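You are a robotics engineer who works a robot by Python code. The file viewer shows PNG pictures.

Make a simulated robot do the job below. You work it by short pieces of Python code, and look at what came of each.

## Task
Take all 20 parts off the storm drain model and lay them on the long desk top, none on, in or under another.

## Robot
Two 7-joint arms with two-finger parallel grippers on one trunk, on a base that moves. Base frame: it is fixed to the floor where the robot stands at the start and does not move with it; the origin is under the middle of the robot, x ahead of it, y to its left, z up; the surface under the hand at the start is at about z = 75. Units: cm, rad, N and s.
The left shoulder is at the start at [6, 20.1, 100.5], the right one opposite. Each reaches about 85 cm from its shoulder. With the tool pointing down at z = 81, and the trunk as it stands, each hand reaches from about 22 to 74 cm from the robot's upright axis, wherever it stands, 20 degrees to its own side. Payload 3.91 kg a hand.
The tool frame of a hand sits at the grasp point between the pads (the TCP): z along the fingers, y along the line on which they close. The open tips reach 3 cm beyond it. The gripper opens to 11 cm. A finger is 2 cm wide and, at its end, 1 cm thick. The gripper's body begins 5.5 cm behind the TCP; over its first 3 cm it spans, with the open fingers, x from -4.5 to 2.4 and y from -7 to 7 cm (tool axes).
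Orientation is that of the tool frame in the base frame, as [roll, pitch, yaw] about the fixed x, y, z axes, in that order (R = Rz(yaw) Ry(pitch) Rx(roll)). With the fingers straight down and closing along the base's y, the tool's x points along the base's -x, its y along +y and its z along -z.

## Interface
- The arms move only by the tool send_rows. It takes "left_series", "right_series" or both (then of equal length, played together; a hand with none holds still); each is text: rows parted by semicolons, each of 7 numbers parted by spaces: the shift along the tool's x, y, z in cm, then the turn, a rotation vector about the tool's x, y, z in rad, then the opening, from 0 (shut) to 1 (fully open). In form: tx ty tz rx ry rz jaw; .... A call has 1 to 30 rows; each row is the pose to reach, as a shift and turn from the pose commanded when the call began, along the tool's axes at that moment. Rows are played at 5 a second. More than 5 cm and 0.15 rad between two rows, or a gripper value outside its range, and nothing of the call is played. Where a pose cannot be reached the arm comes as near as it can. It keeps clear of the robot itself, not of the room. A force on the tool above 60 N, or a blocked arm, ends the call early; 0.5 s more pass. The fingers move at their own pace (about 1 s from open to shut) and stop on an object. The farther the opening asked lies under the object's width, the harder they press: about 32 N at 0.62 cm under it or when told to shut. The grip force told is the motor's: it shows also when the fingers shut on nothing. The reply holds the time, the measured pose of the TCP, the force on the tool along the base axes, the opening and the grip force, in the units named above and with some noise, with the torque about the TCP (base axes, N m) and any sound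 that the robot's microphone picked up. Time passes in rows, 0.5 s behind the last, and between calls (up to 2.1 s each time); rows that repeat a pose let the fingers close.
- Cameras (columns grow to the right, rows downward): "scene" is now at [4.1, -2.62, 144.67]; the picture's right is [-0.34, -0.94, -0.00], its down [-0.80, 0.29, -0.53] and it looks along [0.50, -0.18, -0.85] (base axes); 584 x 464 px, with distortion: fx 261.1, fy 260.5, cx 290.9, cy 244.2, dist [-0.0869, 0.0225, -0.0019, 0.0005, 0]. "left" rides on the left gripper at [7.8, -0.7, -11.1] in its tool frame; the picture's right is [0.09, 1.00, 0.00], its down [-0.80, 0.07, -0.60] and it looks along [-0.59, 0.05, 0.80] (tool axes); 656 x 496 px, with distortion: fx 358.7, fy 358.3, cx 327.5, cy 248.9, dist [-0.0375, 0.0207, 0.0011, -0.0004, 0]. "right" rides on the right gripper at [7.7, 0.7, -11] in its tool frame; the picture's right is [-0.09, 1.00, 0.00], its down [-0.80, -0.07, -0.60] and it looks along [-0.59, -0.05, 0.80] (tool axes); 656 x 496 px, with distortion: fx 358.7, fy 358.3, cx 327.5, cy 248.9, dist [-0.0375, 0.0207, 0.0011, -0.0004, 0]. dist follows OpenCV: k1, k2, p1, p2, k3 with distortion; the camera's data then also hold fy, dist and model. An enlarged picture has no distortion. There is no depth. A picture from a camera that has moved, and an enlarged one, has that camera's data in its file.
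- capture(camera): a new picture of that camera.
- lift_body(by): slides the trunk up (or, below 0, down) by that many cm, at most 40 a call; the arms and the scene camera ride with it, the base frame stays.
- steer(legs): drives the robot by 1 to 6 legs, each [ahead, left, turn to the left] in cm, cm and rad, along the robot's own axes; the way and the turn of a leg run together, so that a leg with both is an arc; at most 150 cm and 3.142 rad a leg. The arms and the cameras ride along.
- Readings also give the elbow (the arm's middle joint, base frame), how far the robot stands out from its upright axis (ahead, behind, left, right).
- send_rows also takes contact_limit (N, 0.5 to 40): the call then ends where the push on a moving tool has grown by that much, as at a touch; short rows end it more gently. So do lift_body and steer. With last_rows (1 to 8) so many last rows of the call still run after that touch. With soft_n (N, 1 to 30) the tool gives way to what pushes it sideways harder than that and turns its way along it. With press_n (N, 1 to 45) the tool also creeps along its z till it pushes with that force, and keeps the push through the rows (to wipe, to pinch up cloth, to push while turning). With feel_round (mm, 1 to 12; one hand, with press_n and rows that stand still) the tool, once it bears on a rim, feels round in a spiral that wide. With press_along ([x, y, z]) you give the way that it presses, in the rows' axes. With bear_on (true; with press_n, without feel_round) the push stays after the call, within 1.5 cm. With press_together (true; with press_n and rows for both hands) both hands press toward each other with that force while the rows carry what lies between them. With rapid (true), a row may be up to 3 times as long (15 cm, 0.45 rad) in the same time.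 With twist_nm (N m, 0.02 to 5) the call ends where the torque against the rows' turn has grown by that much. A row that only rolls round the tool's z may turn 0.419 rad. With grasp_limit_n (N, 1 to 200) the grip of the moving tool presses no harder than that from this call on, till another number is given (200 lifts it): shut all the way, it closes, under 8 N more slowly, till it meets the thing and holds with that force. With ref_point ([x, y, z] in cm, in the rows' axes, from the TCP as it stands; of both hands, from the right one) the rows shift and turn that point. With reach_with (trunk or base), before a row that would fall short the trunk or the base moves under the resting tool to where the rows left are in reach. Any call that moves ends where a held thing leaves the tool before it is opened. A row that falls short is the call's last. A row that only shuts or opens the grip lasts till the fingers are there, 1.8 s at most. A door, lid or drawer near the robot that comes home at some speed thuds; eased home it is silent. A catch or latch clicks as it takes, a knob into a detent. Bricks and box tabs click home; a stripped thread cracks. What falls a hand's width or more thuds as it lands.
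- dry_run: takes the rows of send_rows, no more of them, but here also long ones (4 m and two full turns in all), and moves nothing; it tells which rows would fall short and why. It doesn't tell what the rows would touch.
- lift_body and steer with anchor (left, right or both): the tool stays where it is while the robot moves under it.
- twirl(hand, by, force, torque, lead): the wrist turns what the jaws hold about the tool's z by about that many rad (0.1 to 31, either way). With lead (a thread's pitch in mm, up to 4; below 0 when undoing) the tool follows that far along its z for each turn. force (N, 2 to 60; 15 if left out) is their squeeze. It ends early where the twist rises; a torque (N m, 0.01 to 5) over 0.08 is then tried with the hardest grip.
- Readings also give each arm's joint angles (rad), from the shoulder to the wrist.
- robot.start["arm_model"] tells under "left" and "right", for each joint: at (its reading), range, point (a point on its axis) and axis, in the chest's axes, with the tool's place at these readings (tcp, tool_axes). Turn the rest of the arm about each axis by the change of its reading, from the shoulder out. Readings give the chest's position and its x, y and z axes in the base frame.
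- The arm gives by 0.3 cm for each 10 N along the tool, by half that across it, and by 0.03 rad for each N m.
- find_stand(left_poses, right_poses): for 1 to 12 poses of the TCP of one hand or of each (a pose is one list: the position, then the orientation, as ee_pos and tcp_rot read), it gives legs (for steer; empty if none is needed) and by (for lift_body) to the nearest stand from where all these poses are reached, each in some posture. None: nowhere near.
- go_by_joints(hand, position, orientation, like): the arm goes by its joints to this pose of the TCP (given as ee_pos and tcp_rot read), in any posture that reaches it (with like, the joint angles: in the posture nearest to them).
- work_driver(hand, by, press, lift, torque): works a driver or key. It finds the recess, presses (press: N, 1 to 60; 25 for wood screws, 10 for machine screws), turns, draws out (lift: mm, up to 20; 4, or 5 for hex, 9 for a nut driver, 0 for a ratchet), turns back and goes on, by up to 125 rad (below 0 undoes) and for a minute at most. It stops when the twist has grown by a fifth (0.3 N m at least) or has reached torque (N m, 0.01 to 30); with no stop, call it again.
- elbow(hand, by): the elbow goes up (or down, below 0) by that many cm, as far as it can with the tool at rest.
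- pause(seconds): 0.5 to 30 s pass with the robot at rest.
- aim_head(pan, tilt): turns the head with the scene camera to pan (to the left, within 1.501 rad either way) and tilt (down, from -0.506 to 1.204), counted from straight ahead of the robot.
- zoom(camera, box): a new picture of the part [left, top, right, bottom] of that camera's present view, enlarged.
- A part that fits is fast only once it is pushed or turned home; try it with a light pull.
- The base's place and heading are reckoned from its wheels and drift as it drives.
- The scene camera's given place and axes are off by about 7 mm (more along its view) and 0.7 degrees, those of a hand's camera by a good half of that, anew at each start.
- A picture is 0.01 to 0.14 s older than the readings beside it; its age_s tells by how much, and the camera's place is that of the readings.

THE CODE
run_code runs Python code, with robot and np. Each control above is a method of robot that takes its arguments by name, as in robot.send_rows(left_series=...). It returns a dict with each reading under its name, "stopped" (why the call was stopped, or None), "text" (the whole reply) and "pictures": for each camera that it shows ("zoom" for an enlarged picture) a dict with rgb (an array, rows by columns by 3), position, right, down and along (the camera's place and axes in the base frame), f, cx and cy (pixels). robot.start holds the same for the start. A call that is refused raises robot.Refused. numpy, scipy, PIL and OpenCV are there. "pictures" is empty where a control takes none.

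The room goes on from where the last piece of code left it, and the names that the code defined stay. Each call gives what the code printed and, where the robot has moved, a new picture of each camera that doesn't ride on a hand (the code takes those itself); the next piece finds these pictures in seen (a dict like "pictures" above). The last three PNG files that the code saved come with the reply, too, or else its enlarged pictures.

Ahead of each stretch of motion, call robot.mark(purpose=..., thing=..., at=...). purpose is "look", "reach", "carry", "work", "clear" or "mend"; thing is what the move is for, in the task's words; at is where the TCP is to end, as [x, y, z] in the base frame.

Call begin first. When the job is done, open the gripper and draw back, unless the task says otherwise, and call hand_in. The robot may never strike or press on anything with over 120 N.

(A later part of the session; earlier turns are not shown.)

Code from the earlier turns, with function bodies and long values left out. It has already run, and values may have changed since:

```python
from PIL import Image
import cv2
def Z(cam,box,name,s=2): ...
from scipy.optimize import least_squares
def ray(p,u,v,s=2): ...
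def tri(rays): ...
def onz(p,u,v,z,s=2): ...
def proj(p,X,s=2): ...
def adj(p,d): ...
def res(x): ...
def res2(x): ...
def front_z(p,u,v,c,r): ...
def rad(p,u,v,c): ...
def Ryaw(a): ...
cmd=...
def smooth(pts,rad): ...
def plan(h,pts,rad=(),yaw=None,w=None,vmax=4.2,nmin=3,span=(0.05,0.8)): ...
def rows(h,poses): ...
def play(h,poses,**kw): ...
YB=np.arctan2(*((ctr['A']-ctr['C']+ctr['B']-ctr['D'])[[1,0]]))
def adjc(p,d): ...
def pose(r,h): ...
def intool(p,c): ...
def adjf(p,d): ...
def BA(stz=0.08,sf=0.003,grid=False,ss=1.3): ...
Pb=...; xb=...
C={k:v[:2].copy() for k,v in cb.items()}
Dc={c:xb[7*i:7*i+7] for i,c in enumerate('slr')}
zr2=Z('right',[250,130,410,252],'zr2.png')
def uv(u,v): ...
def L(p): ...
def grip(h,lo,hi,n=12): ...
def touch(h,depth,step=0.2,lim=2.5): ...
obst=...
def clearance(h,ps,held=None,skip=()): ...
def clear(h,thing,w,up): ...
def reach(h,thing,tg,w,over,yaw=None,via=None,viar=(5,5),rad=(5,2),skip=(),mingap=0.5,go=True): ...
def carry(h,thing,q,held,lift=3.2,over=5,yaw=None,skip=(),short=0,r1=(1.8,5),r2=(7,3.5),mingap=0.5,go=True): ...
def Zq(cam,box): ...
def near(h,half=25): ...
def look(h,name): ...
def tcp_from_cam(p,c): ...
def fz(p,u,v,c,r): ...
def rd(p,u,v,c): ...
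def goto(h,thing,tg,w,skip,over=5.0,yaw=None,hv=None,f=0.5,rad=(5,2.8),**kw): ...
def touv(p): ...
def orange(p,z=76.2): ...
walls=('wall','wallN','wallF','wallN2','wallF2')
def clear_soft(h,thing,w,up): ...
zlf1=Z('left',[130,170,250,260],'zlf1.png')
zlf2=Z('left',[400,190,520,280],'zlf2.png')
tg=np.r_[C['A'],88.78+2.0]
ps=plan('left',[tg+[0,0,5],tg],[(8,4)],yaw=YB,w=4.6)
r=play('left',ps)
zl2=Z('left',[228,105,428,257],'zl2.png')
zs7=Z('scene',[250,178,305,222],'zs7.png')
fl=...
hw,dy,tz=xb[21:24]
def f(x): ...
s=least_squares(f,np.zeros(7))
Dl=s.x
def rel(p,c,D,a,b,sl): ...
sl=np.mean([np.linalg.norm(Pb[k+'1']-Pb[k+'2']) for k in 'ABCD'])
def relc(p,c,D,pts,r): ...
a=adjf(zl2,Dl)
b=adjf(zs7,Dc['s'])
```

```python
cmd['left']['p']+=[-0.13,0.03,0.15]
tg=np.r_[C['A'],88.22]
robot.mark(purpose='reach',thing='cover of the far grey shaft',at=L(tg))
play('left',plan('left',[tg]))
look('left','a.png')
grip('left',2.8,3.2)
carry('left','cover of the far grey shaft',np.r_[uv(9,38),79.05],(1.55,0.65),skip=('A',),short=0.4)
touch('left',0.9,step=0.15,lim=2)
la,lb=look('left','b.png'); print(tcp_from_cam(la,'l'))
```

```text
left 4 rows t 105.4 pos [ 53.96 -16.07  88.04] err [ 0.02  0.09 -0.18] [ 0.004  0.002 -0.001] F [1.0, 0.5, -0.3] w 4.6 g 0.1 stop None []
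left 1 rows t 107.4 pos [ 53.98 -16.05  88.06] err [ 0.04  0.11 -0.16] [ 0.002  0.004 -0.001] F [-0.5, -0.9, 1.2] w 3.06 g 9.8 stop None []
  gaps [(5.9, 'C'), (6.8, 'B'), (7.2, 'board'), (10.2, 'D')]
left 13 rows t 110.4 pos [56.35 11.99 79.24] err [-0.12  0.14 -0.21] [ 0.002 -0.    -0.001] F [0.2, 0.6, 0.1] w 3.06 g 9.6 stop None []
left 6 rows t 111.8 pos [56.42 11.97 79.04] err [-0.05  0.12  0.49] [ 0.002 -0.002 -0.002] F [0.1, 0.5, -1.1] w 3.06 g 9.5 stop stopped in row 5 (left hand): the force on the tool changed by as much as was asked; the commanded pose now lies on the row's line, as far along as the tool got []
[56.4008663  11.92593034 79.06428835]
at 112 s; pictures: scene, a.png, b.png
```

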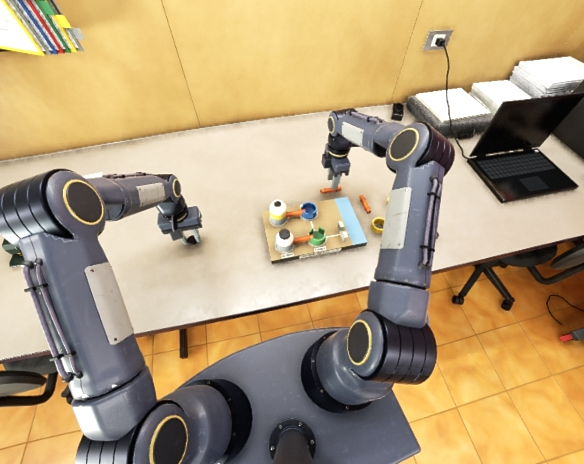

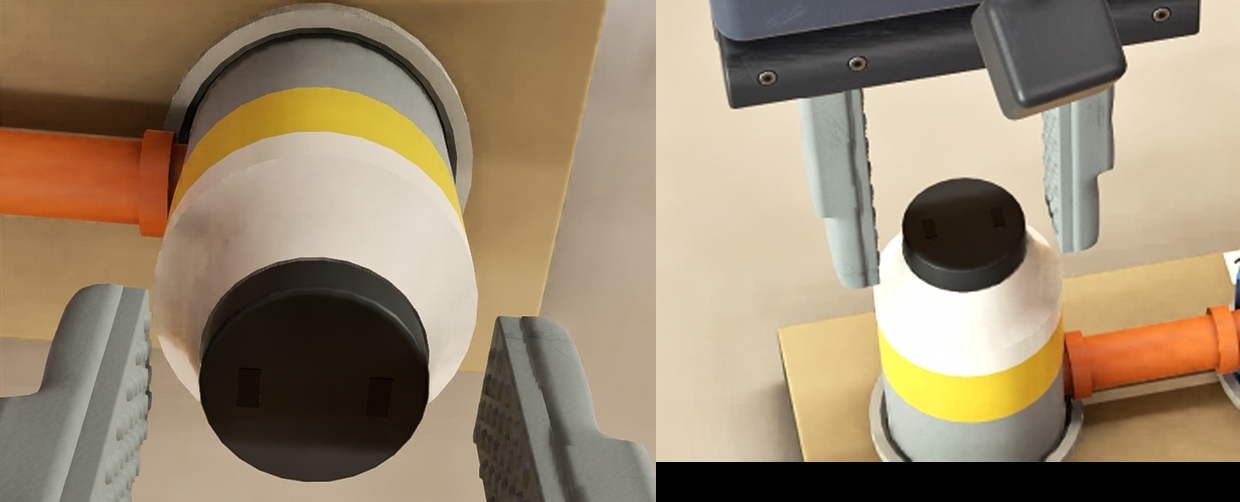

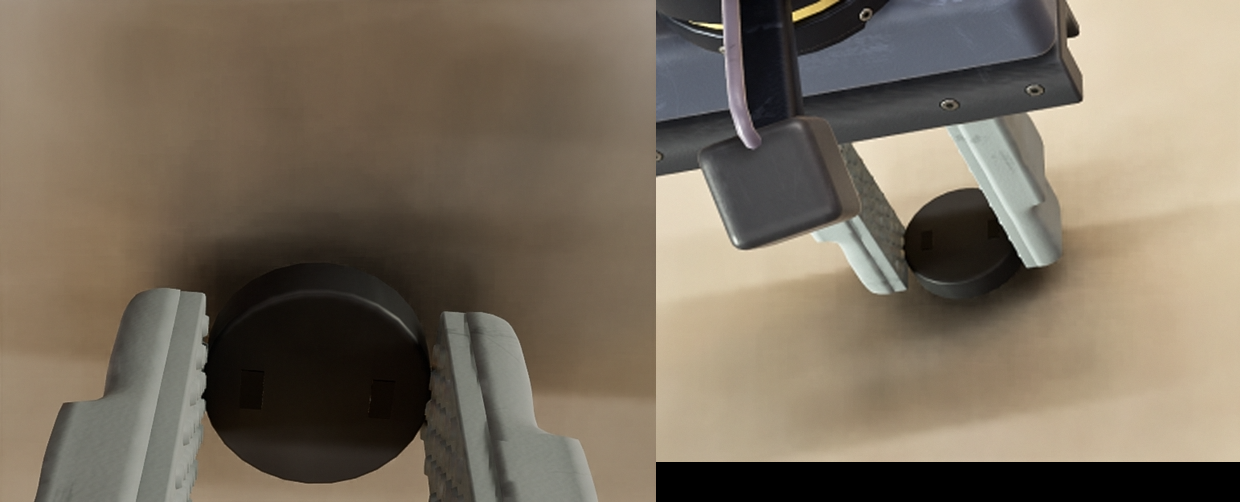

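```python
cmd['left']['p'][2]=79.18
clear('left','cover of the far grey shaft',4.6,2.0)
obst['A'][2]=87.96; obst['cover3']=[uv(9,38),1.6,79.7]
def resync(h,off):
    m=(np.array(last[h+'_ee_pos'])+tcp_from_cam(robot.capture(camera=h)['pictures'][h],h[0]))/2
    print('resync',(m[2]+off-cmd[h]['p'][2]).round(2)); cmd[h]['p'][2]=m[2]+off
resync('left',0.16)
goto('left','cover of the near grey shaft',np.r_[C['C'],86.24],4.6,('C','cover3'),over=4,rad=(5,2),mingap=1)
look('left','a.png')
grip('left',2.8,3.2)
carry('left','cover of the near grey shaft',np.r_[uv(1,38),79.15],(1.55,0.65),skip=('C',),mingap=1)
look('left','b.png')
clear('left','cover of the near grey shaft',4.6,2.0)
obst['C'][2]=85.96; obst['cover4']=[uv(1,38),1.6,79.7]
goto('left','cone of the far grey shaft',np.r_[C['A'],85.78],6.6,('A','cover4'),mingap=1)
la,lb=look('left','c.png')
```

```text
left 5 rows t 114.4 pos [56.63 11.87 80.84] err [ 0.16  0.02 -0.34] [ 0.003 -0.    -0.002] F [0.1, 0.2, 0.3] w 4.57 g 0.1 stop None []
resync -0.14
  gaps [(4.8, 'D'), (5.3, 'A'), (5.8, 'board'), (9.0, 'B')]
left 13 rows t 117.5 pos [ 44.05 -14.78  86.  ] err [ 0.01  0.06 -0.24] [ 0.005 -0.001 -0.002] F [0.0, 0.5, 0.6] w 4.57 g 0.1 stop None []
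left 1 rows t 119.6 pos [ 43.95 -14.96  86.13] err [-0.09 -0.12 -0.11] [ 0.001  0.004 -0.001] F [0.0, -0.5, 0.2] w 3.05 g 9.5 stop None []
  gaps [(4.9, 'cover3'), (5.3, 'board'), (5.5, 'D'), (5.8, 'A')]
left 13 rows t 122.5 pos [48.45 12.84 78.99] err [-0.08 -0.01 -0.16] [0.002 0.004 0.002] F [0.1, 0.2, 0.8] w 3.05 g 9.1 stop None []
left 5 rows t 124.2 pos [48.52 12.89 80.88] err [-0.01  0.04 -0.27] [0.004 0.004 0.002] F [-0.8, -0.7, -0.5] w 4.57 g 0.1 stop None []
  gaps [(3.7, 'B'), (5.3, 'board'), (5.5, 'cover3'), (6.4, 'C')]
left 13 rows t 127.2 pos [ 53.97 -16.22  85.45] err [ 0.03 -0.06 -0.33] [0.002 0.002 0.002] F [0.0, -0.2, -0.4] w 6.55 g 0.0 stop None []
at 127 s; pictures: scene, a.png, b.png, c.png
```

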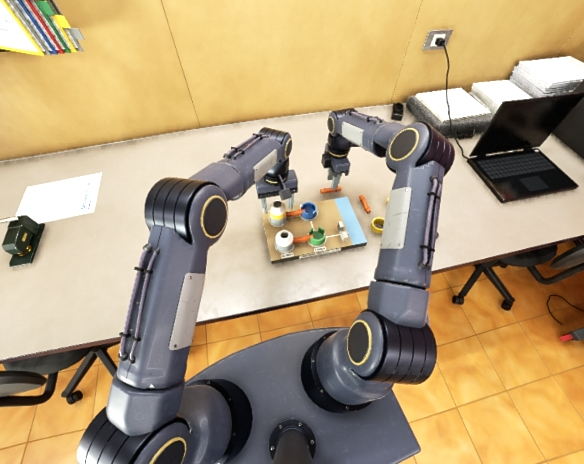

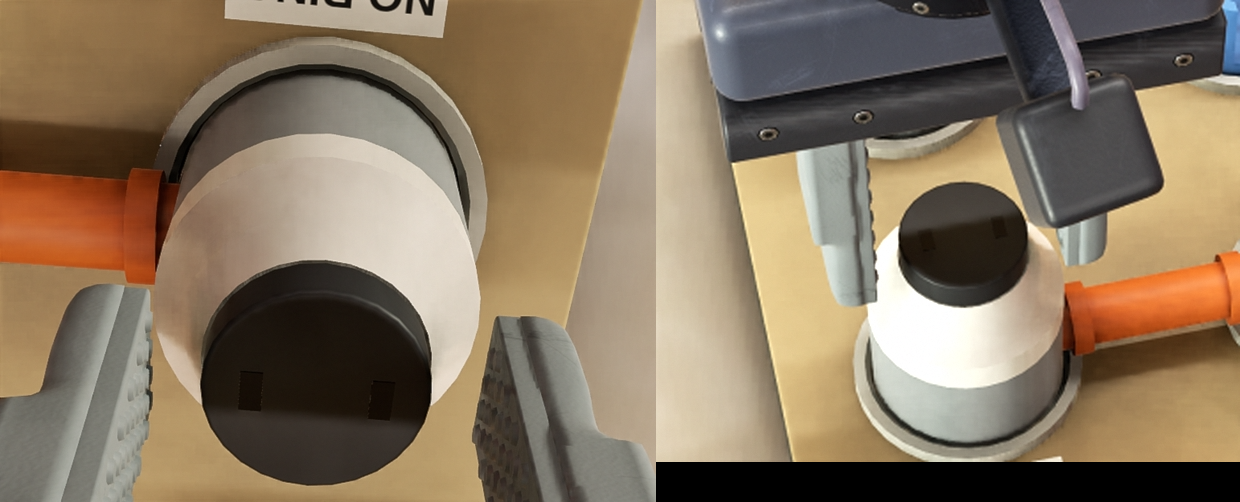

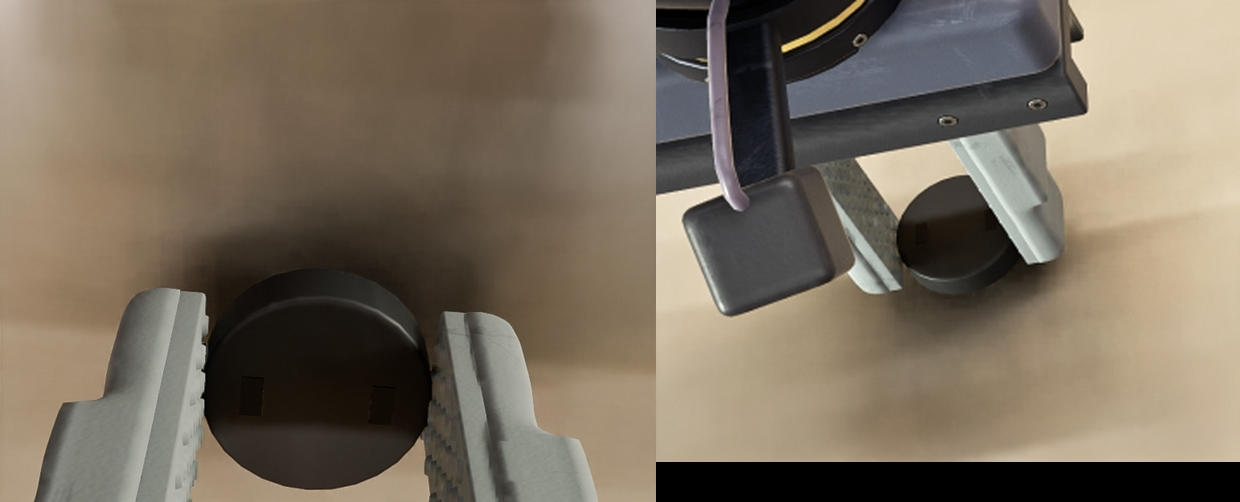

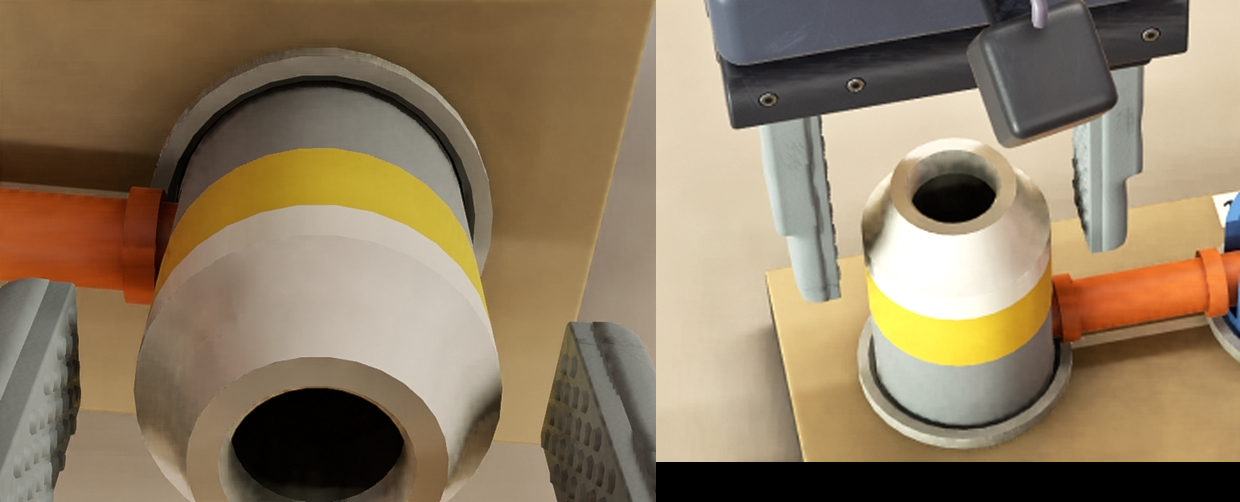

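```python
print(tcp_from_cam(la,'l'))
at=adjf(intool(la,'l'),Dl)
f=lambda x:[np.linalg.norm(onz(at,u,v,x[2],1)[:2]-x[:2])-2.5 for u,v in((322,235),(134,385),(503,385),(157,470),(478,470))]+[np.linalg.norm(onz(at,u,v,x[3],1)[:2]-x[:2])-2.5 for u,v in((322,205),)]
print(least_squares(f,[0,0,3,3]).x.round(2))
for x in(0,-0.1,-0.2): print(x, least_squares(lambda z:np.linalg.norm(onz(at,322,205,z[0],1)[:2]-[x,0])-2.5,[3.]).x)
```

```text
[ 53.88560171 -16.00605142  85.56381524]
[-0.13  0.02  2.13  3.05]
0 [2.75262992]
-0.1 [2.98401843]
-0.2 [3.21545891]
at 127 s; pictures: none, as the robot has not moved
```

```python
c=cmd['left']; r=play('left',[(c['p']+[0,0,0.22],c['R'],6.0),(c['p']+[0,0,0.22],c['R'],0.)],grasp_limit_n=12)
assert 4.7<r['left_grip_width']<5.2
cmd['left']['p'][2]-=0.22   # book-keeping: the left hand needs no height offset after all
carry('left','cone of the far grey shaft',np.r_[uv(9,30.5),79.1],(2.55,0.7),skip=('A',),mingap=1)
look('left','a.png')
Image.fromarray(Zq('scene',[250,175,380,278])['rgb']).save('b.png')
```

```text
left 2 rows t 129.4 pos [ 53.96 -16.2   85.81] err [ 0.02 -0.04 -0.19] [0.003 0.004 0.002] F [0.6, -0.8, 0.3] w 4.94 g 9.6 stop None []
  gaps [(2.1, 'cover3'), (4.4, 'B'), (4.7, 'board'), (4.8, 'C')]
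left 11 rows t 131.9 pos [55.6   4.51 79.13] err [0.07 0.11 0.03] [-0.002 -0.002 -0.   ] F [-0.1, 0.9, -0.3] w 4.94 g 9.4 stop None []
at 132 s; pictures: scene, a.png, b.png
```

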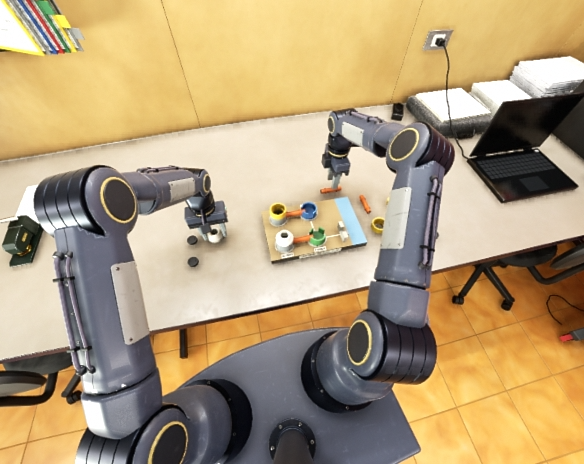

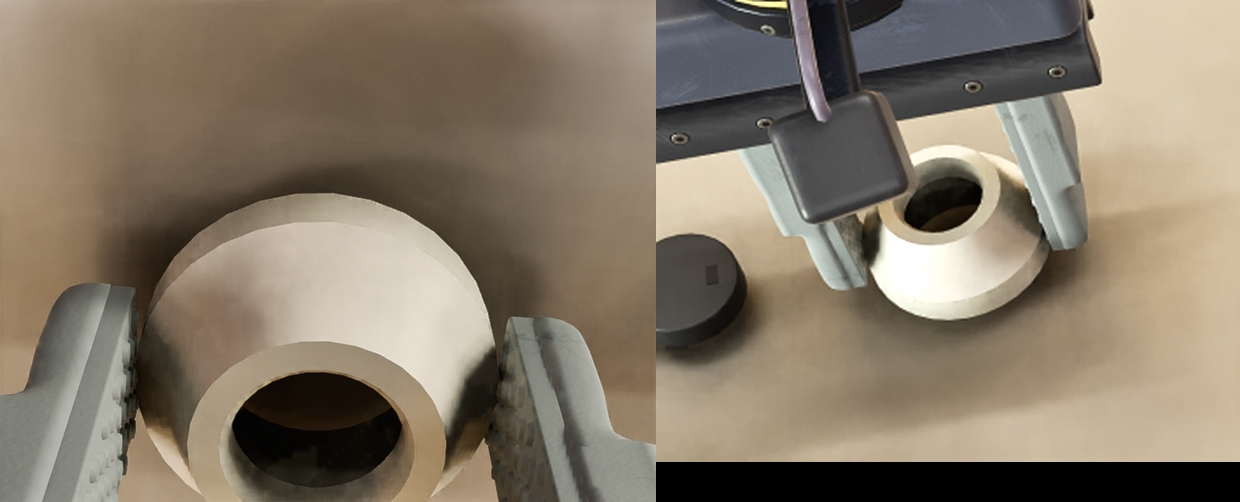

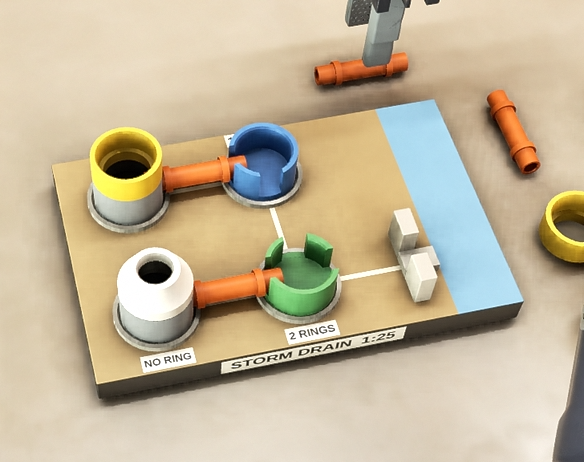

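```python
clear('left','cone of the far grey shaft',6.5,3.2)
obst['A'][2]=85.5; obst['cone3']=[uv(9,30.5),2.55,81.2]
goto('left','cone of the near grey shaft',np.r_[C['C'],83.78],6.5,('C','cone3'),f=0.35,mingap=1)
look('left','a.png')
grip('left',4.7,5.2)
carry('left','cone of the near grey shaft',np.r_[uv(1,30.5),79.08],(2.55,0.7),skip=('C',),mingap=1)
look('left','b.png')
clear('left','cone of the near grey shaft',6.5,3.2)
obst['C'][2]=83.5; obst['cone4']=[uv(1,30.5),2.55,81.2]
goto('left','ring of the far grey shaft',np.r_[C['A'],84.15],6.5,('A','cone4'),over=4.2,rad=(5,2.4),f=0.35,mingap=1)
grip('left',4.7,5.2)
carry('left','ring of the far grey shaft',np.r_[uv(17,30.5),79.45],(2.55,1.1),skip=('A',),mingap=1)
look('left','c.png')
clear('left','ring of the far grey shaft',6.5,2.6)
obst['A'][2]=83.5; obst['ring4']=[uv(17,30.5),2.55,80.8]
print(orange(Zq('scene',[250,175,380,278]),79.13))
```

```text
left 5 rows t 133.8 pos [55.58  4.49 82.39] err [0.05 0.09 0.09] [-0.  0. -0.] F [-0.6, 0.4, 0.0] w 6.54 g 0.1 stop None []
  gaps [(3.0, 'D'), (3.2, 'cover3'), (3.3, 'board'), (4.9, 'A')]
left 11 rows t 136.4 pos [ 44.02 -14.81  83.8 ] err [-0.02  0.03  0.02] [-0.  0. -0.] F [-0.2, 0.0, 0.8] w 6.54 g 0.0 stop None []
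left 1 rows t 138.5 pos [ 44.01 -14.8   83.85] err [-0.03  0.04  0.07] [ 0.005  0.001 -0.002] F [0.3, -0.2, 0.1] w 4.94 g 9.4 stop None []
  gaps [(2.1, 'cover4'), (2.7, 'board'), (2.9, 'cone3'), (3.7, 'D')]
left 11 rows t 141.1 pos [47.71  5.49 79.06] err [ 0.12  0.08 -0.02] [ 0.004 -0.002 -0.001] F [0.6, -1.4, -0.4] w 4.94 g 9.9 stop None []
left 5 rows t 142.8 pos [47.52  5.56 82.45] err [-0.07  0.15  0.17] [ 0.003  0.001 -0.001] F [0.2, -0.2, -0.5] w 6.53 g 0.1 stop None []
  gaps [(3.1, 'B'), (3.1, 'cover4'), (3.7, 'board'), (4.4, 'cone3')]
left 11 rows t 145.3 pos [ 53.92 -16.12  84.23] err [-0.02  0.04  0.08] [ 0.003  0.001 -0.001] F [0.5, -0.9, 0.1] w 6.53 g 0.0 stop None []
left 1 rows t 147.4 pos [ 53.94 -16.12  84.27] err [-0.    0.04  0.12] [ 0.003  0.001 -0.001] F [-0.3, 1.0, 3.0] w 4.93 g 9.2 stop None []
  gaps [(2.7, 'board'), (2.8, 'cone3'), (3.8, 'B'), (4.8, 'C')]
left 11 rows t 150.7 pos [63.43  3.48 79.46] err [-0.03  0.08  0.01] [-0.001  0.005 -0.002] F [-0.7, -0.2, -0.5] w 4.93 g 9.4 stop None []
left 5 rows t 152.5 pos [63.58  3.46 82.01] err [ 0.12  0.06 -0.04] [-0.001  0.005 -0.002] F [0.6, 0.0, -0.3] w 6.52 g 0.0 stop None []
[([16.94, -9.53], 1559), ([8.63, -18.9], 1817), ([9.88, 5.06], 1712), ([-0.12, 5.03], 2273)]
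at 153 s; pictures: scene, a.png, b.png, c.png
```

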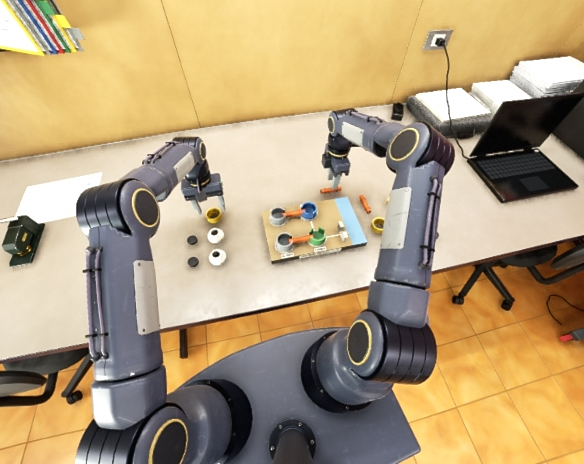

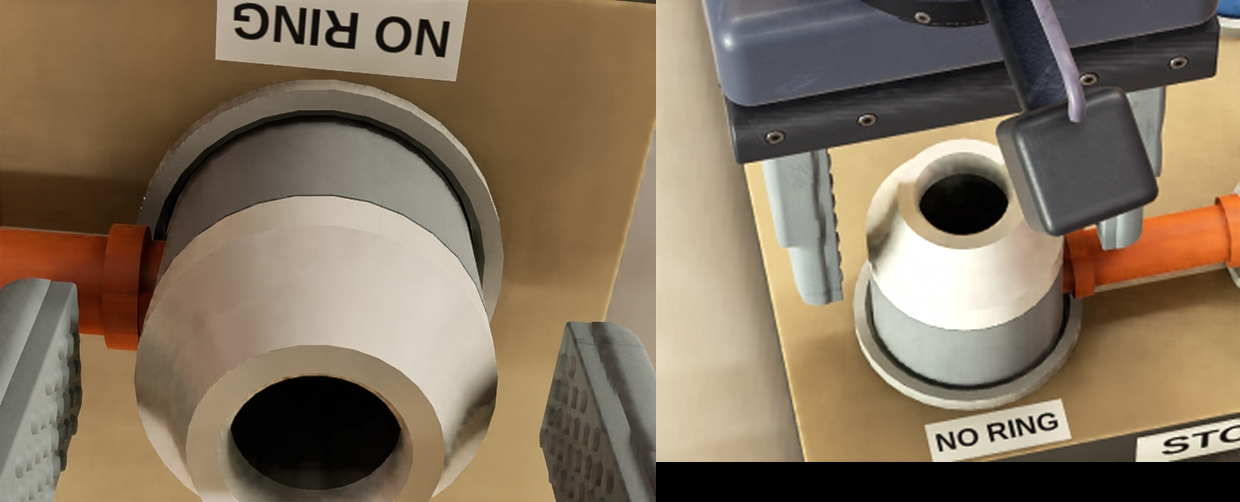

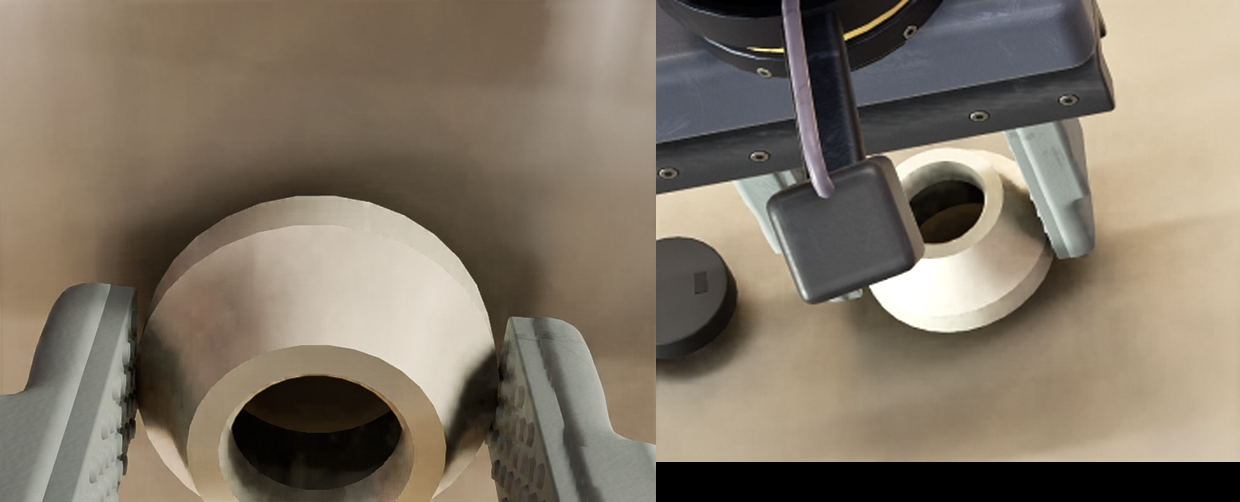

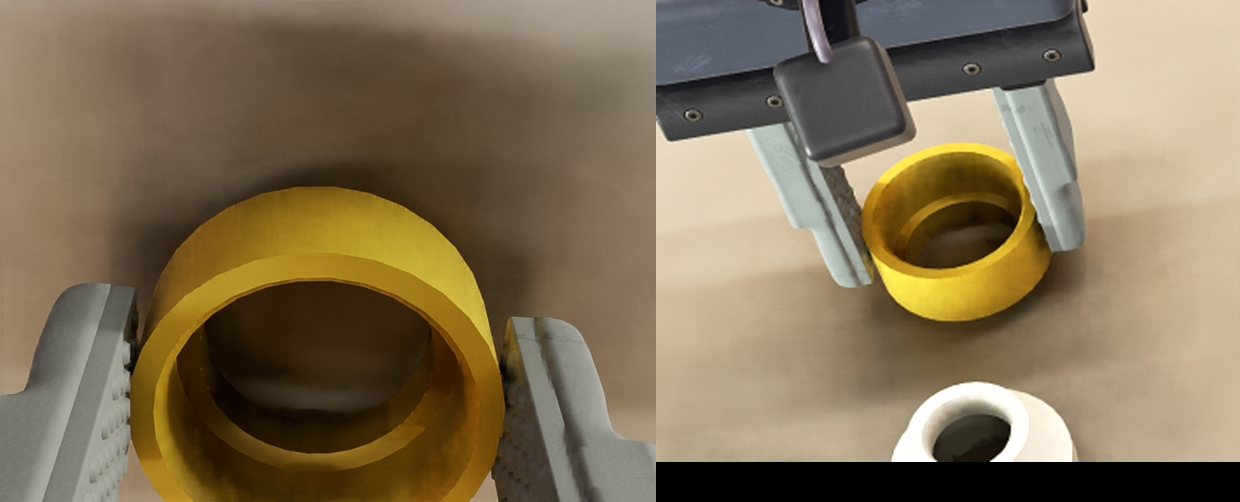

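```python
goto('left','pipe between the far grey and blue bases',np.r_[uv(9.98,4.97),81.55],3.4,('ring4',),yaw=YB-np.pi/2,over=6,rad=(4,3),f=0.25,mingap=0.9)
look('left','a.png')
grip('left',1.1,1.7)
carry('left','pipe between the far grey and blue bases',np.r_[uv(18,21.5),78.66],(0.9,0.3,3.7),skip=('A','B'),lift=5.4,over=7,r1=(2.5,4),r2=(7,4.5),mingap=0.7)
clear_soft('left','pipe between the far grey and blue bases',3.4,2.8)
obst['pipe3']=[uv(18,21.5),1.0,80.2]
look('left','b.png')
goto('left','pipe between the near grey and green bases',np.r_[uv(0,4.97),81.55],3.4,('pipe3',),over=6,rad=(4,3),f=0.25,mingap=0.9)
look('left','c.png')
```

```text
gaps [(1.1, 'board'), (1.7, 'A'), (1.8, 'B'), (4.7, 'cone3')]
left 19 rows t 157.0 pos [ 53.43 -21.19  81.71] err [ 0.13 -0.14  0.16] [0.004 0.001 0.005] F [0.4, -0.7, 0.3] w 3.45 g 0.1 stop None []
left 1 rows t 159.6 pos [ 53.31 -21.04  81.72] err [0.01 0.01 0.17] [0.    0.001 0.005] F [0.9, 0.1, 0.3] w 1.42 g 9.3 stop None []
  gaps [(0.9, 'board'), (2.8, 'ring4'), (5.7, 'C'), (5.7, 'D')]
left 12 rows t 163.2 pos [63.49 -5.62 78.82] err [0.16 0.03 0.16] [ 0.003 -0.004  0.003] F [0.3, 0.0, 0.0] w 1.42 g 9.6 stop None []
left 6 rows t 164.9 pos [63.33 -5.49 81.57] err [0.   0.16 0.11] [-0.001  0.001  0.002] F [-0.9, -0.2, -0.7] w 3.41 g 0.0 stop None []
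  gaps [(1.1, 'board'), (1.7, 'C'), (1.7, 'D'), (3.5, 'A')]
left 12 rows t 167.6 pos [ 43.28 -19.7   81.59] err [-0.12  0.1   0.04] [0.001 0.    0.003] F [0.3, 0.4, -1.2] w 3.41 g 0.0 stop None []
at 168 s; pictures: scene, a.png, b.png, c.png
```

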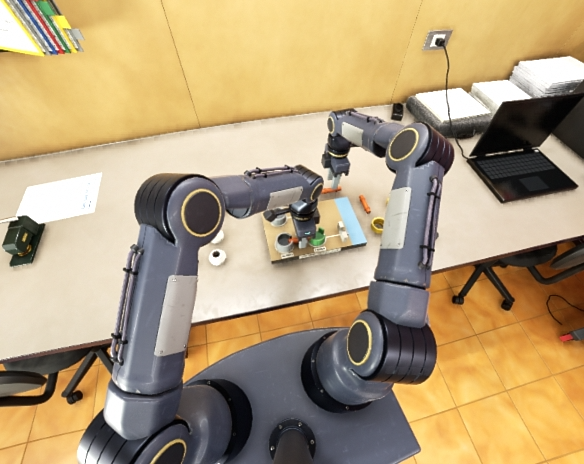

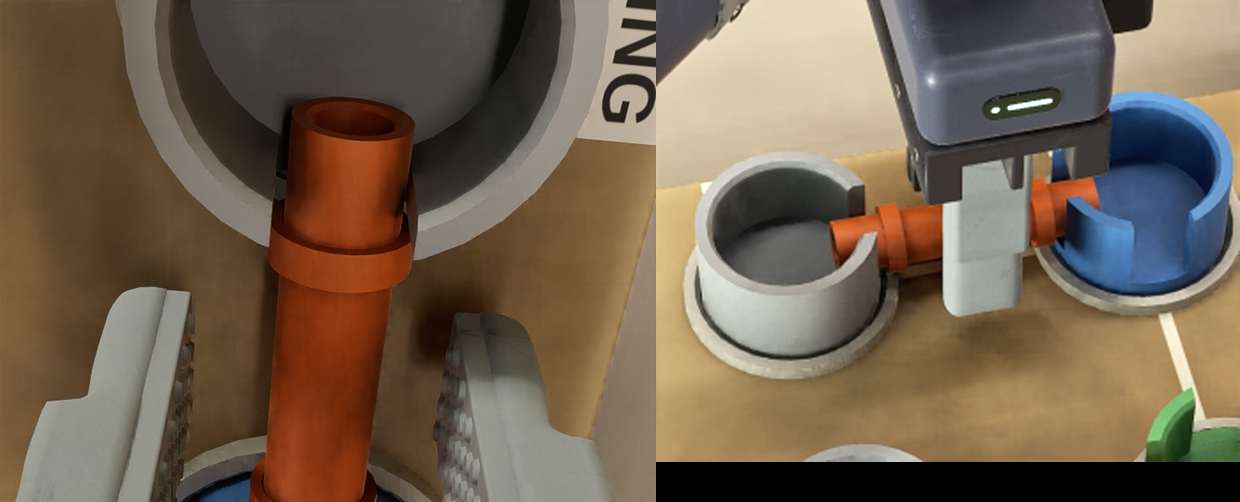

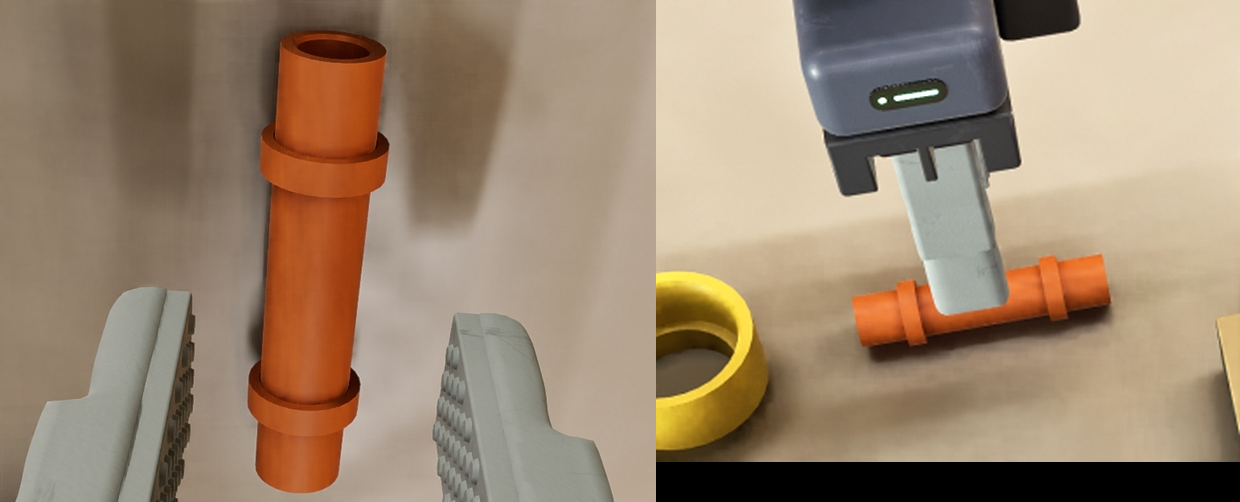

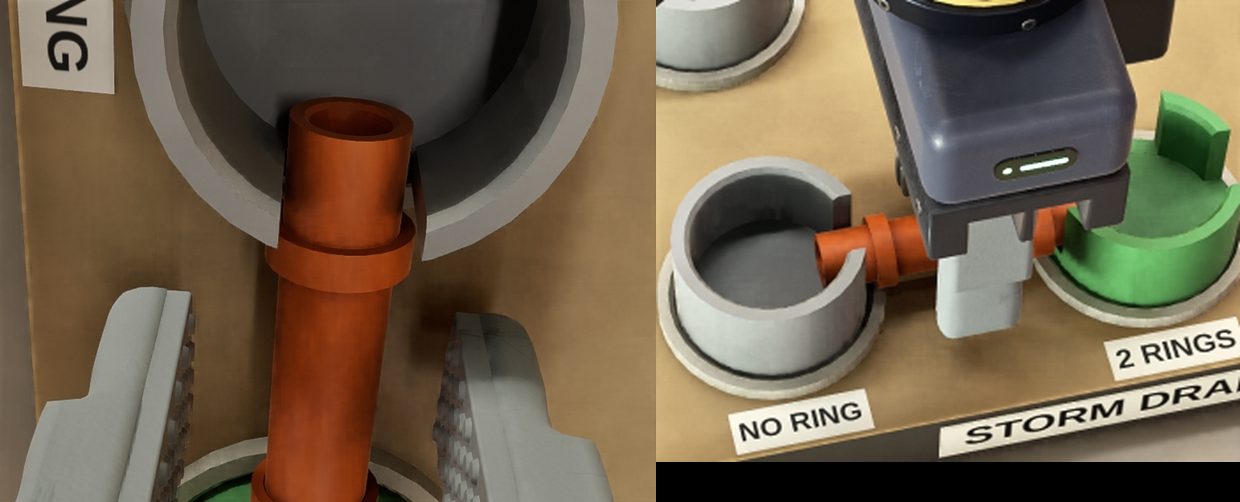

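```python
grip('left',1.1,1.7)
carry('left','pipe between the near grey and green bases',np.r_[uv(12,21.5),78.66],(0.9,0.3,3.7),skip=('C','D'),lift=5.4,over=7,r1=(2.5,4),r2=(7,4.5),mingap=0.7)
clear_soft('left','pipe between the near grey and green bases',3.4,2.8)
obst['pipe4']=[uv(12,21.5),1.0,80.2]
look('left','a.png')
goto('left','far grey base',np.r_[C['A'],81.7],6.6,('pipe4','A'),over=5,rad=(4,2.6),f=0.25,mingap=0.9)
look('left','b.png')
grip('left',4.7,5.2)
carry('left','far grey base',np.r_[uv(3.5,21.5),79.6],(2.55,1.25),skip=('A','board'),lift=3.5,over=5.5,r1=(2.2,4),r2=(4,3.5),short=0.4,mingap=0.9)
touch('left',0.9,step=0.15,lim=2.5)
la,lb=look('left','c.png'); print(tcp_from_cam(la,'l'))
```

```text
left 1 rows t 169.9 pos [ 43.38 -19.74  81.73] err [-0.02  0.06  0.18] [-0.003  0.001  0.003] F [-0.2, -0.8, 0.2] w 1.43 g 9.8 stop None []
  gaps [(0.9, 'board'), (2.3, 'A'), (2.3, 'pipe3'), (3.5, 'cone3')]
left 12 rows t 173.0 pos [57.38 -4.82 78.73] err [0.   0.08 0.07] [ 0.001 -0.002  0.003] F [0.2, 0.4, 0.0] w 1.42 g 9.8 stop None []
left 6 rows t 175.3 pos [57.29 -4.82 81.43] err [-0.09  0.08 -0.03] [0.001 0.001 0.004] F [0.0, 0.1, -0.2] w 3.4 g 0.1 stop None []
  gaps [(1.2, 'board'), (2.3, 'C'), (2.6, 'pipe3'), (5.5, 'cone3')]
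left 9 rows t 177.4 pos [ 53.92 -16.11  81.81] err [-0.02  0.05  0.11] [0.005 0.005 0.003] F [0.2, 0.2, 0.1] w 6.62 g 0.1 stop None []
left 1 rows t 180.1 pos [ 53.93 -16.07  81.85] err [-0.01  0.09  0.15] [-0.001  0.001  0.002] F [2.3, 0.3, 0.5] w 4.9 g 9.5 stop None []
  gaps [(2.9, 'C'), (3.6, 'pipe4'), (4.3, 'cone4'), (4.8, 'B')]
left 10 rows t 183.1 pos [48.99 -3.72 80.11] err [0.05 0.12 0.11] [-0.002 -0.001 -0.001] F [0.0, -0.1, -0.2] w 4.9 g 9.2 stop None []
left 6 rows t 184.8 pos [48.91 -3.88 79.29] err [-0.03 -0.04  0.19] [-0.001  0.003 -0.001] F [0.3, 0.1, 0.3] w 4.9 g 9.5 stop stopped in row 6 (left hand): the force on the tool changed by as much as was asked; the commanded pose now lies on the row's line, as far along as the tool got []
[49.06392381 -3.61304058 79.4036505 ]
at 185 s; pictures: scene, a.png, b.png, c.png
```

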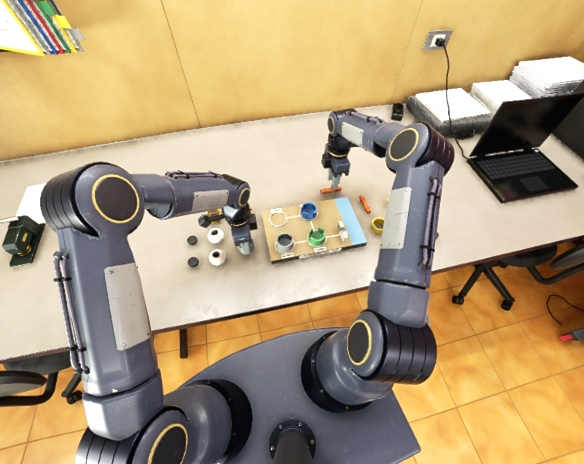

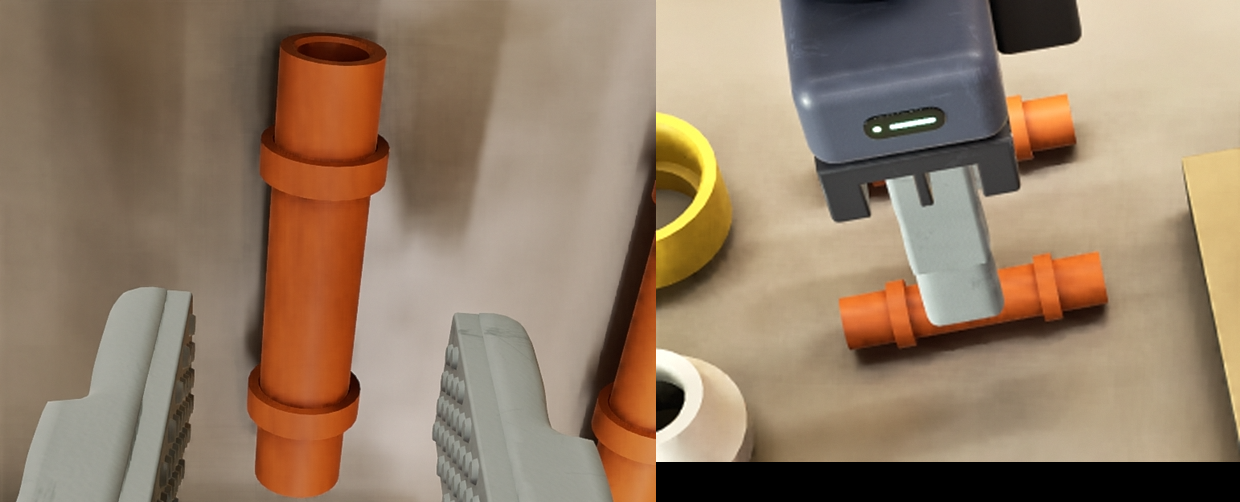

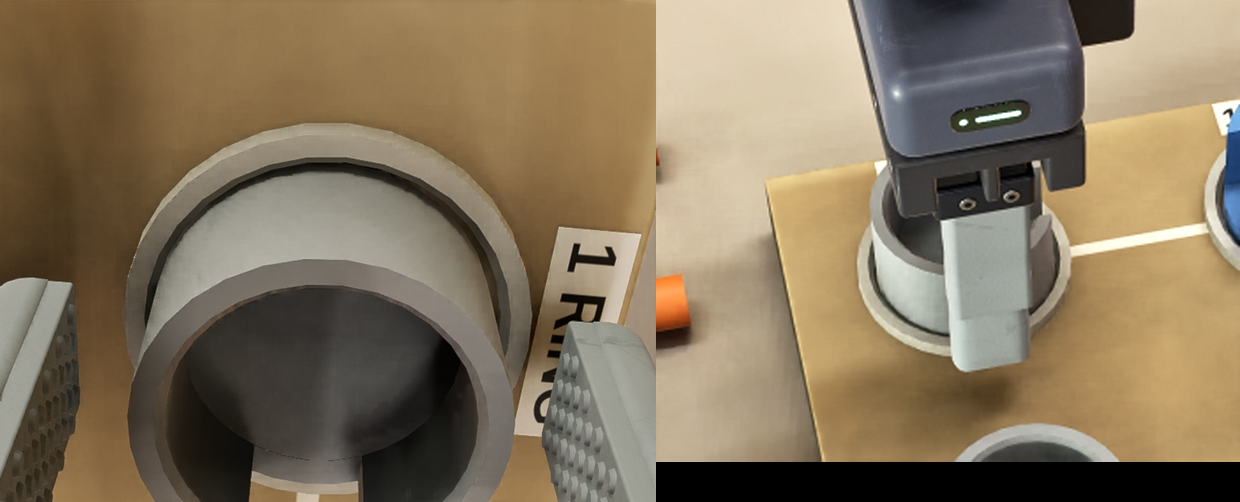

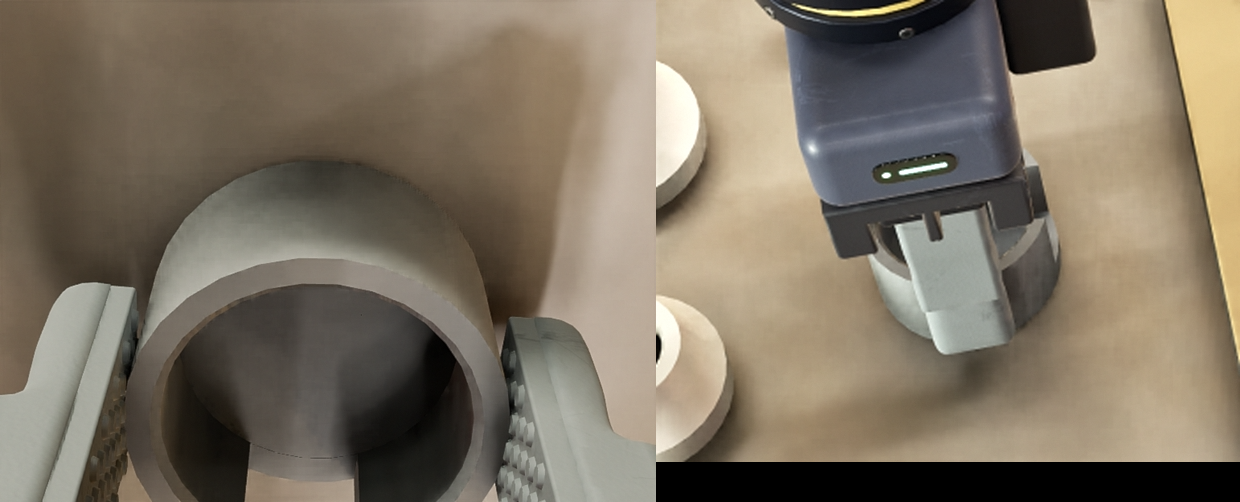

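```python
cmd['left']['p'][2]=79.25
clear('left','far grey base',6.6,3.2); resync('left',-0.1)
del obst['A']; obst['baseA']=[uv(3.5,21.5),2.55,81.2]
goto('left','near grey base',np.r_[C['C'],81.7],6.6,('baseA','C'),over=5,rad=(4,2.6),f=0.25,mingap=0.9)
grip('left',4.7,5.2)
carry('left','near grey base',np.r_[uv(-5.5,21.5),79.3],(2.55,1.0),skip=('C','board'),lift=3.5,over=5.8,r1=(2.2,4),r2=(4,3.5),mingap=0.9)
look('left','a.png')
clear('left','near grey base',6.6,9)
del obst['C']; obst['baseC']=[uv(-5.5,21.5),2.55,81.2]
obst['pipe2']=[uv(20,-8.2),1.0,80.2]
goto('right','blue base',np.r_[C['B'],81.75],6.6,('B',),yaw=YB+np.pi/4,over=5,rad=(4,2.6),f=0.25,mingap=0.9)
look('right','b.png')
```

```text
left 5 rows t 186.7 pos [48.99 -3.87 82.57] err [ 0.05 -0.03  0.12] [-0.    -0.004 -0.001] F [0.3, 0.6, 0.2] w 6.66 g 0.0 stop None []
resync 0.1
  gaps [(1.2, 'board'), (4.0, 'pipe4'), (5.8, 'cone3'), (5.8, 'cone4')]
left 9 rows t 188.8 pos [ 44.13 -14.9   81.78] err [ 0.09 -0.06  0.08] [-0.    -0.002 -0.001] F [-0.1, -1.1, -0.2] w 6.66 g 0.2 stop None []
left 1 rows t 190.9 pos [ 44.13 -14.9   81.81] err [ 0.09 -0.06  0.11] [-0.002 -0.001 -0.001] F [0.2, 0.2, 0.1] w 4.93 g 9.7 stop None []
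  gaps [(2.1, 'baseA'), (4.8, 'D'), (5.7, 'cone4'), (7.8, 'B')]
left 10 rows t 193.7 pos [40.08 -2.73 79.24] err [ 0.07 -0.02 -0.06] [ 0.003  0.    -0.   ] F [-0.2, -0.1, -0.5] w 4.93 g 9.5 stop None []
left 8 rows t 196.6 pos [39.96 -2.66 88.27] err [-0.05  0.05 -0.03] [ 0.004  0.    -0.002] F [0.2, 0.5, 0.4] w 6.65 g 0.0 stop None []
  gaps [(1.3, 'board'), (2.4, 'pipe2'), (3.7, 'D'), (8.1, 'pipe1')]
right 10 rows t 199.1 pos [ 52.58 -26.1   81.74] err [-0.08 -0.05 -0.01] [ 0.003 -0.004  0.005] F [-0.5, -0.4, 0.2] w 6.57 g 0.1 stop None []
at 199 s; pictures: scene, a.png, b.png
```

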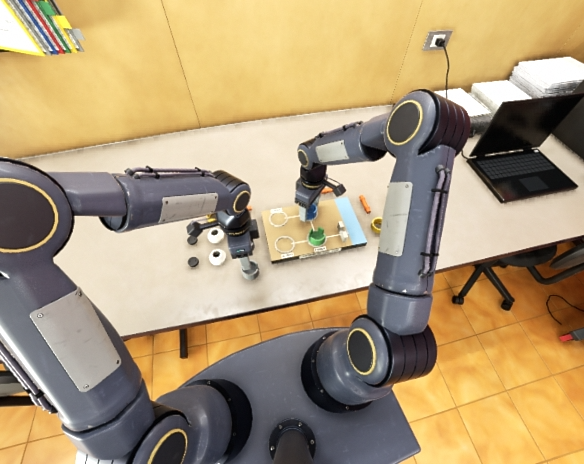

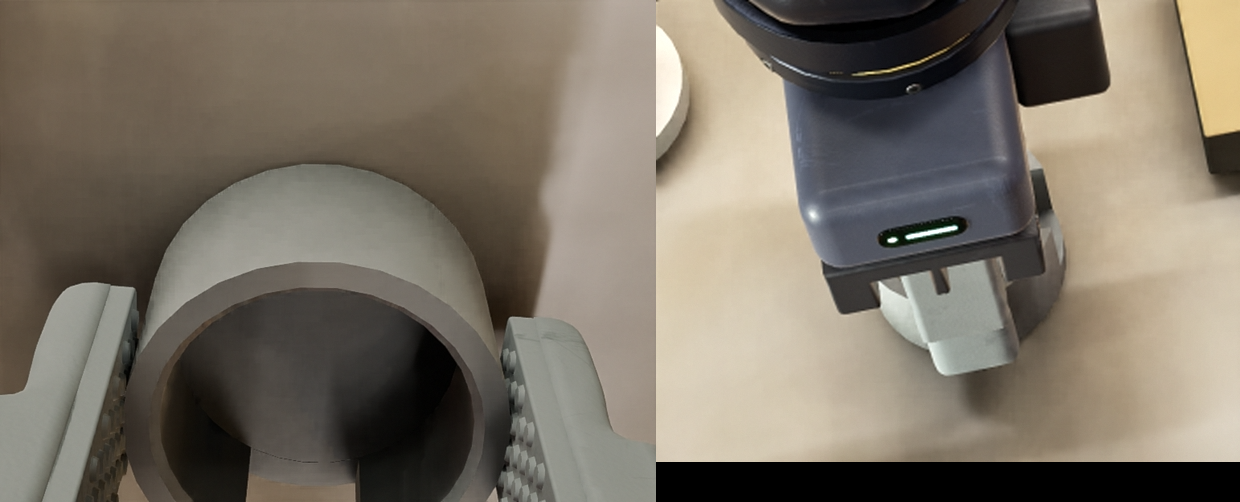

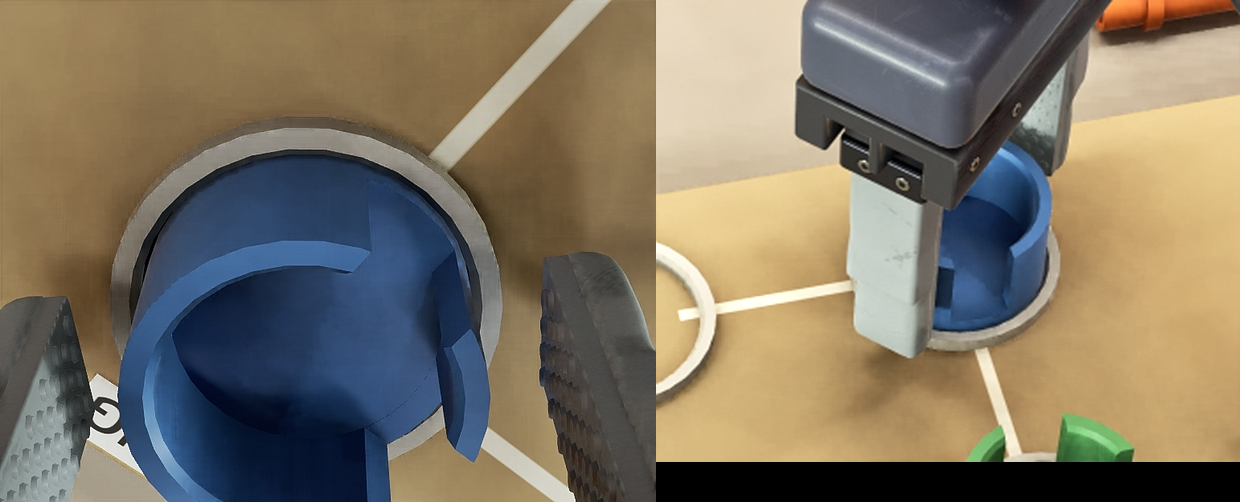

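```python
grip('right',4.6,5.2)
carry('right','blue base',np.r_[uv(21,7.5),79.35],(2.55,1.0),skip=('B','board'),lift=3.5,over=5.8,r1=(2.2,4),r2=(4,3.5),mingap=0.9)
look('right','a.png')
clear('right','blue base',6.6,3.2)
del obst['B']; obst['baseB']=[uv(21,7.5),2.55,81.2]
goto('right','green base',np.r_[C['D'],81.75],6.6,('D','baseB'),over=5,rad=(4,2.6),f=0.25,mingap=0.9)
look('right','b.png')
grip('right',4.6,5.2)
carry('right','green base',np.r_[uv(21,-1),79.35],(2.55,1.0),skip=('D','board'),lift=3.5,over=5.8,r1=(2.2,4),r2=(4,3.5),mingap=0.9)
look('right','c.png')
```

```text
right 1 rows t 201.5 pos [ 52.57 -26.23  81.74] err [-0.09 -0.18 -0.01] [ 0.002 -0.004  0.006] F [-0.2, -0.3, 3.6] w 4.93 g 9.8 stop None []
  gaps [(4.0, 'D'), (7.7, 'wallF'), (8.4, 'pipe2'), (8.6, 'wallF2')]
right 10 rows t 203.9 pos [ 64.61 -19.9   79.39] err [0.06 0.02 0.04] [0.002 0.003 0.004] F [0.1, 1.1, -0.1] w 4.93 g 10.0 stop None []
right 5 rows t 206.0 pos [ 64.51 -19.96  82.55] err [-0.04 -0.04  0.  ] [0.002 0.    0.004] F [-0.2, -0.3, 0.1] w 6.64 g 0.1 stop None []
  gaps [(1.3, 'board'), (2.9, 'wallF'), (3.3, 'wallF2'), (3.9, 'wall')]
right 11 rows t 208.6 pos [ 42.72 -24.81  81.78] err [-0.06 -0.08  0.03] [ 0.002 -0.001  0.002] F [0.6, -0.1, 0.6] w 6.64 g 0.1 stop None []
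right 1 rows t 211.1 pos [ 42.71 -24.79  81.88] err [-0.07 -0.06  0.13] [0.004 0.003 0.004] F [0.3, -0.8, 0.7] w 4.92 g 9.6 stop None []
  gaps [(2.7, 'baseB'), (3.3, 'wallF'), (3.6, 'wallF2'), (3.8, 'pipe2')]
right 12 rows t 213.8 pos [ 63.41 -28.5   79.34] err [-0.08 -0.15 -0.01] [ 0.008 -0.004  0.004] F [-1.0, 1.2, 1.1] w 4.92 g 9.9 stop None []
at 214 s; pictures: scene, a.png, b.png, c.png
```

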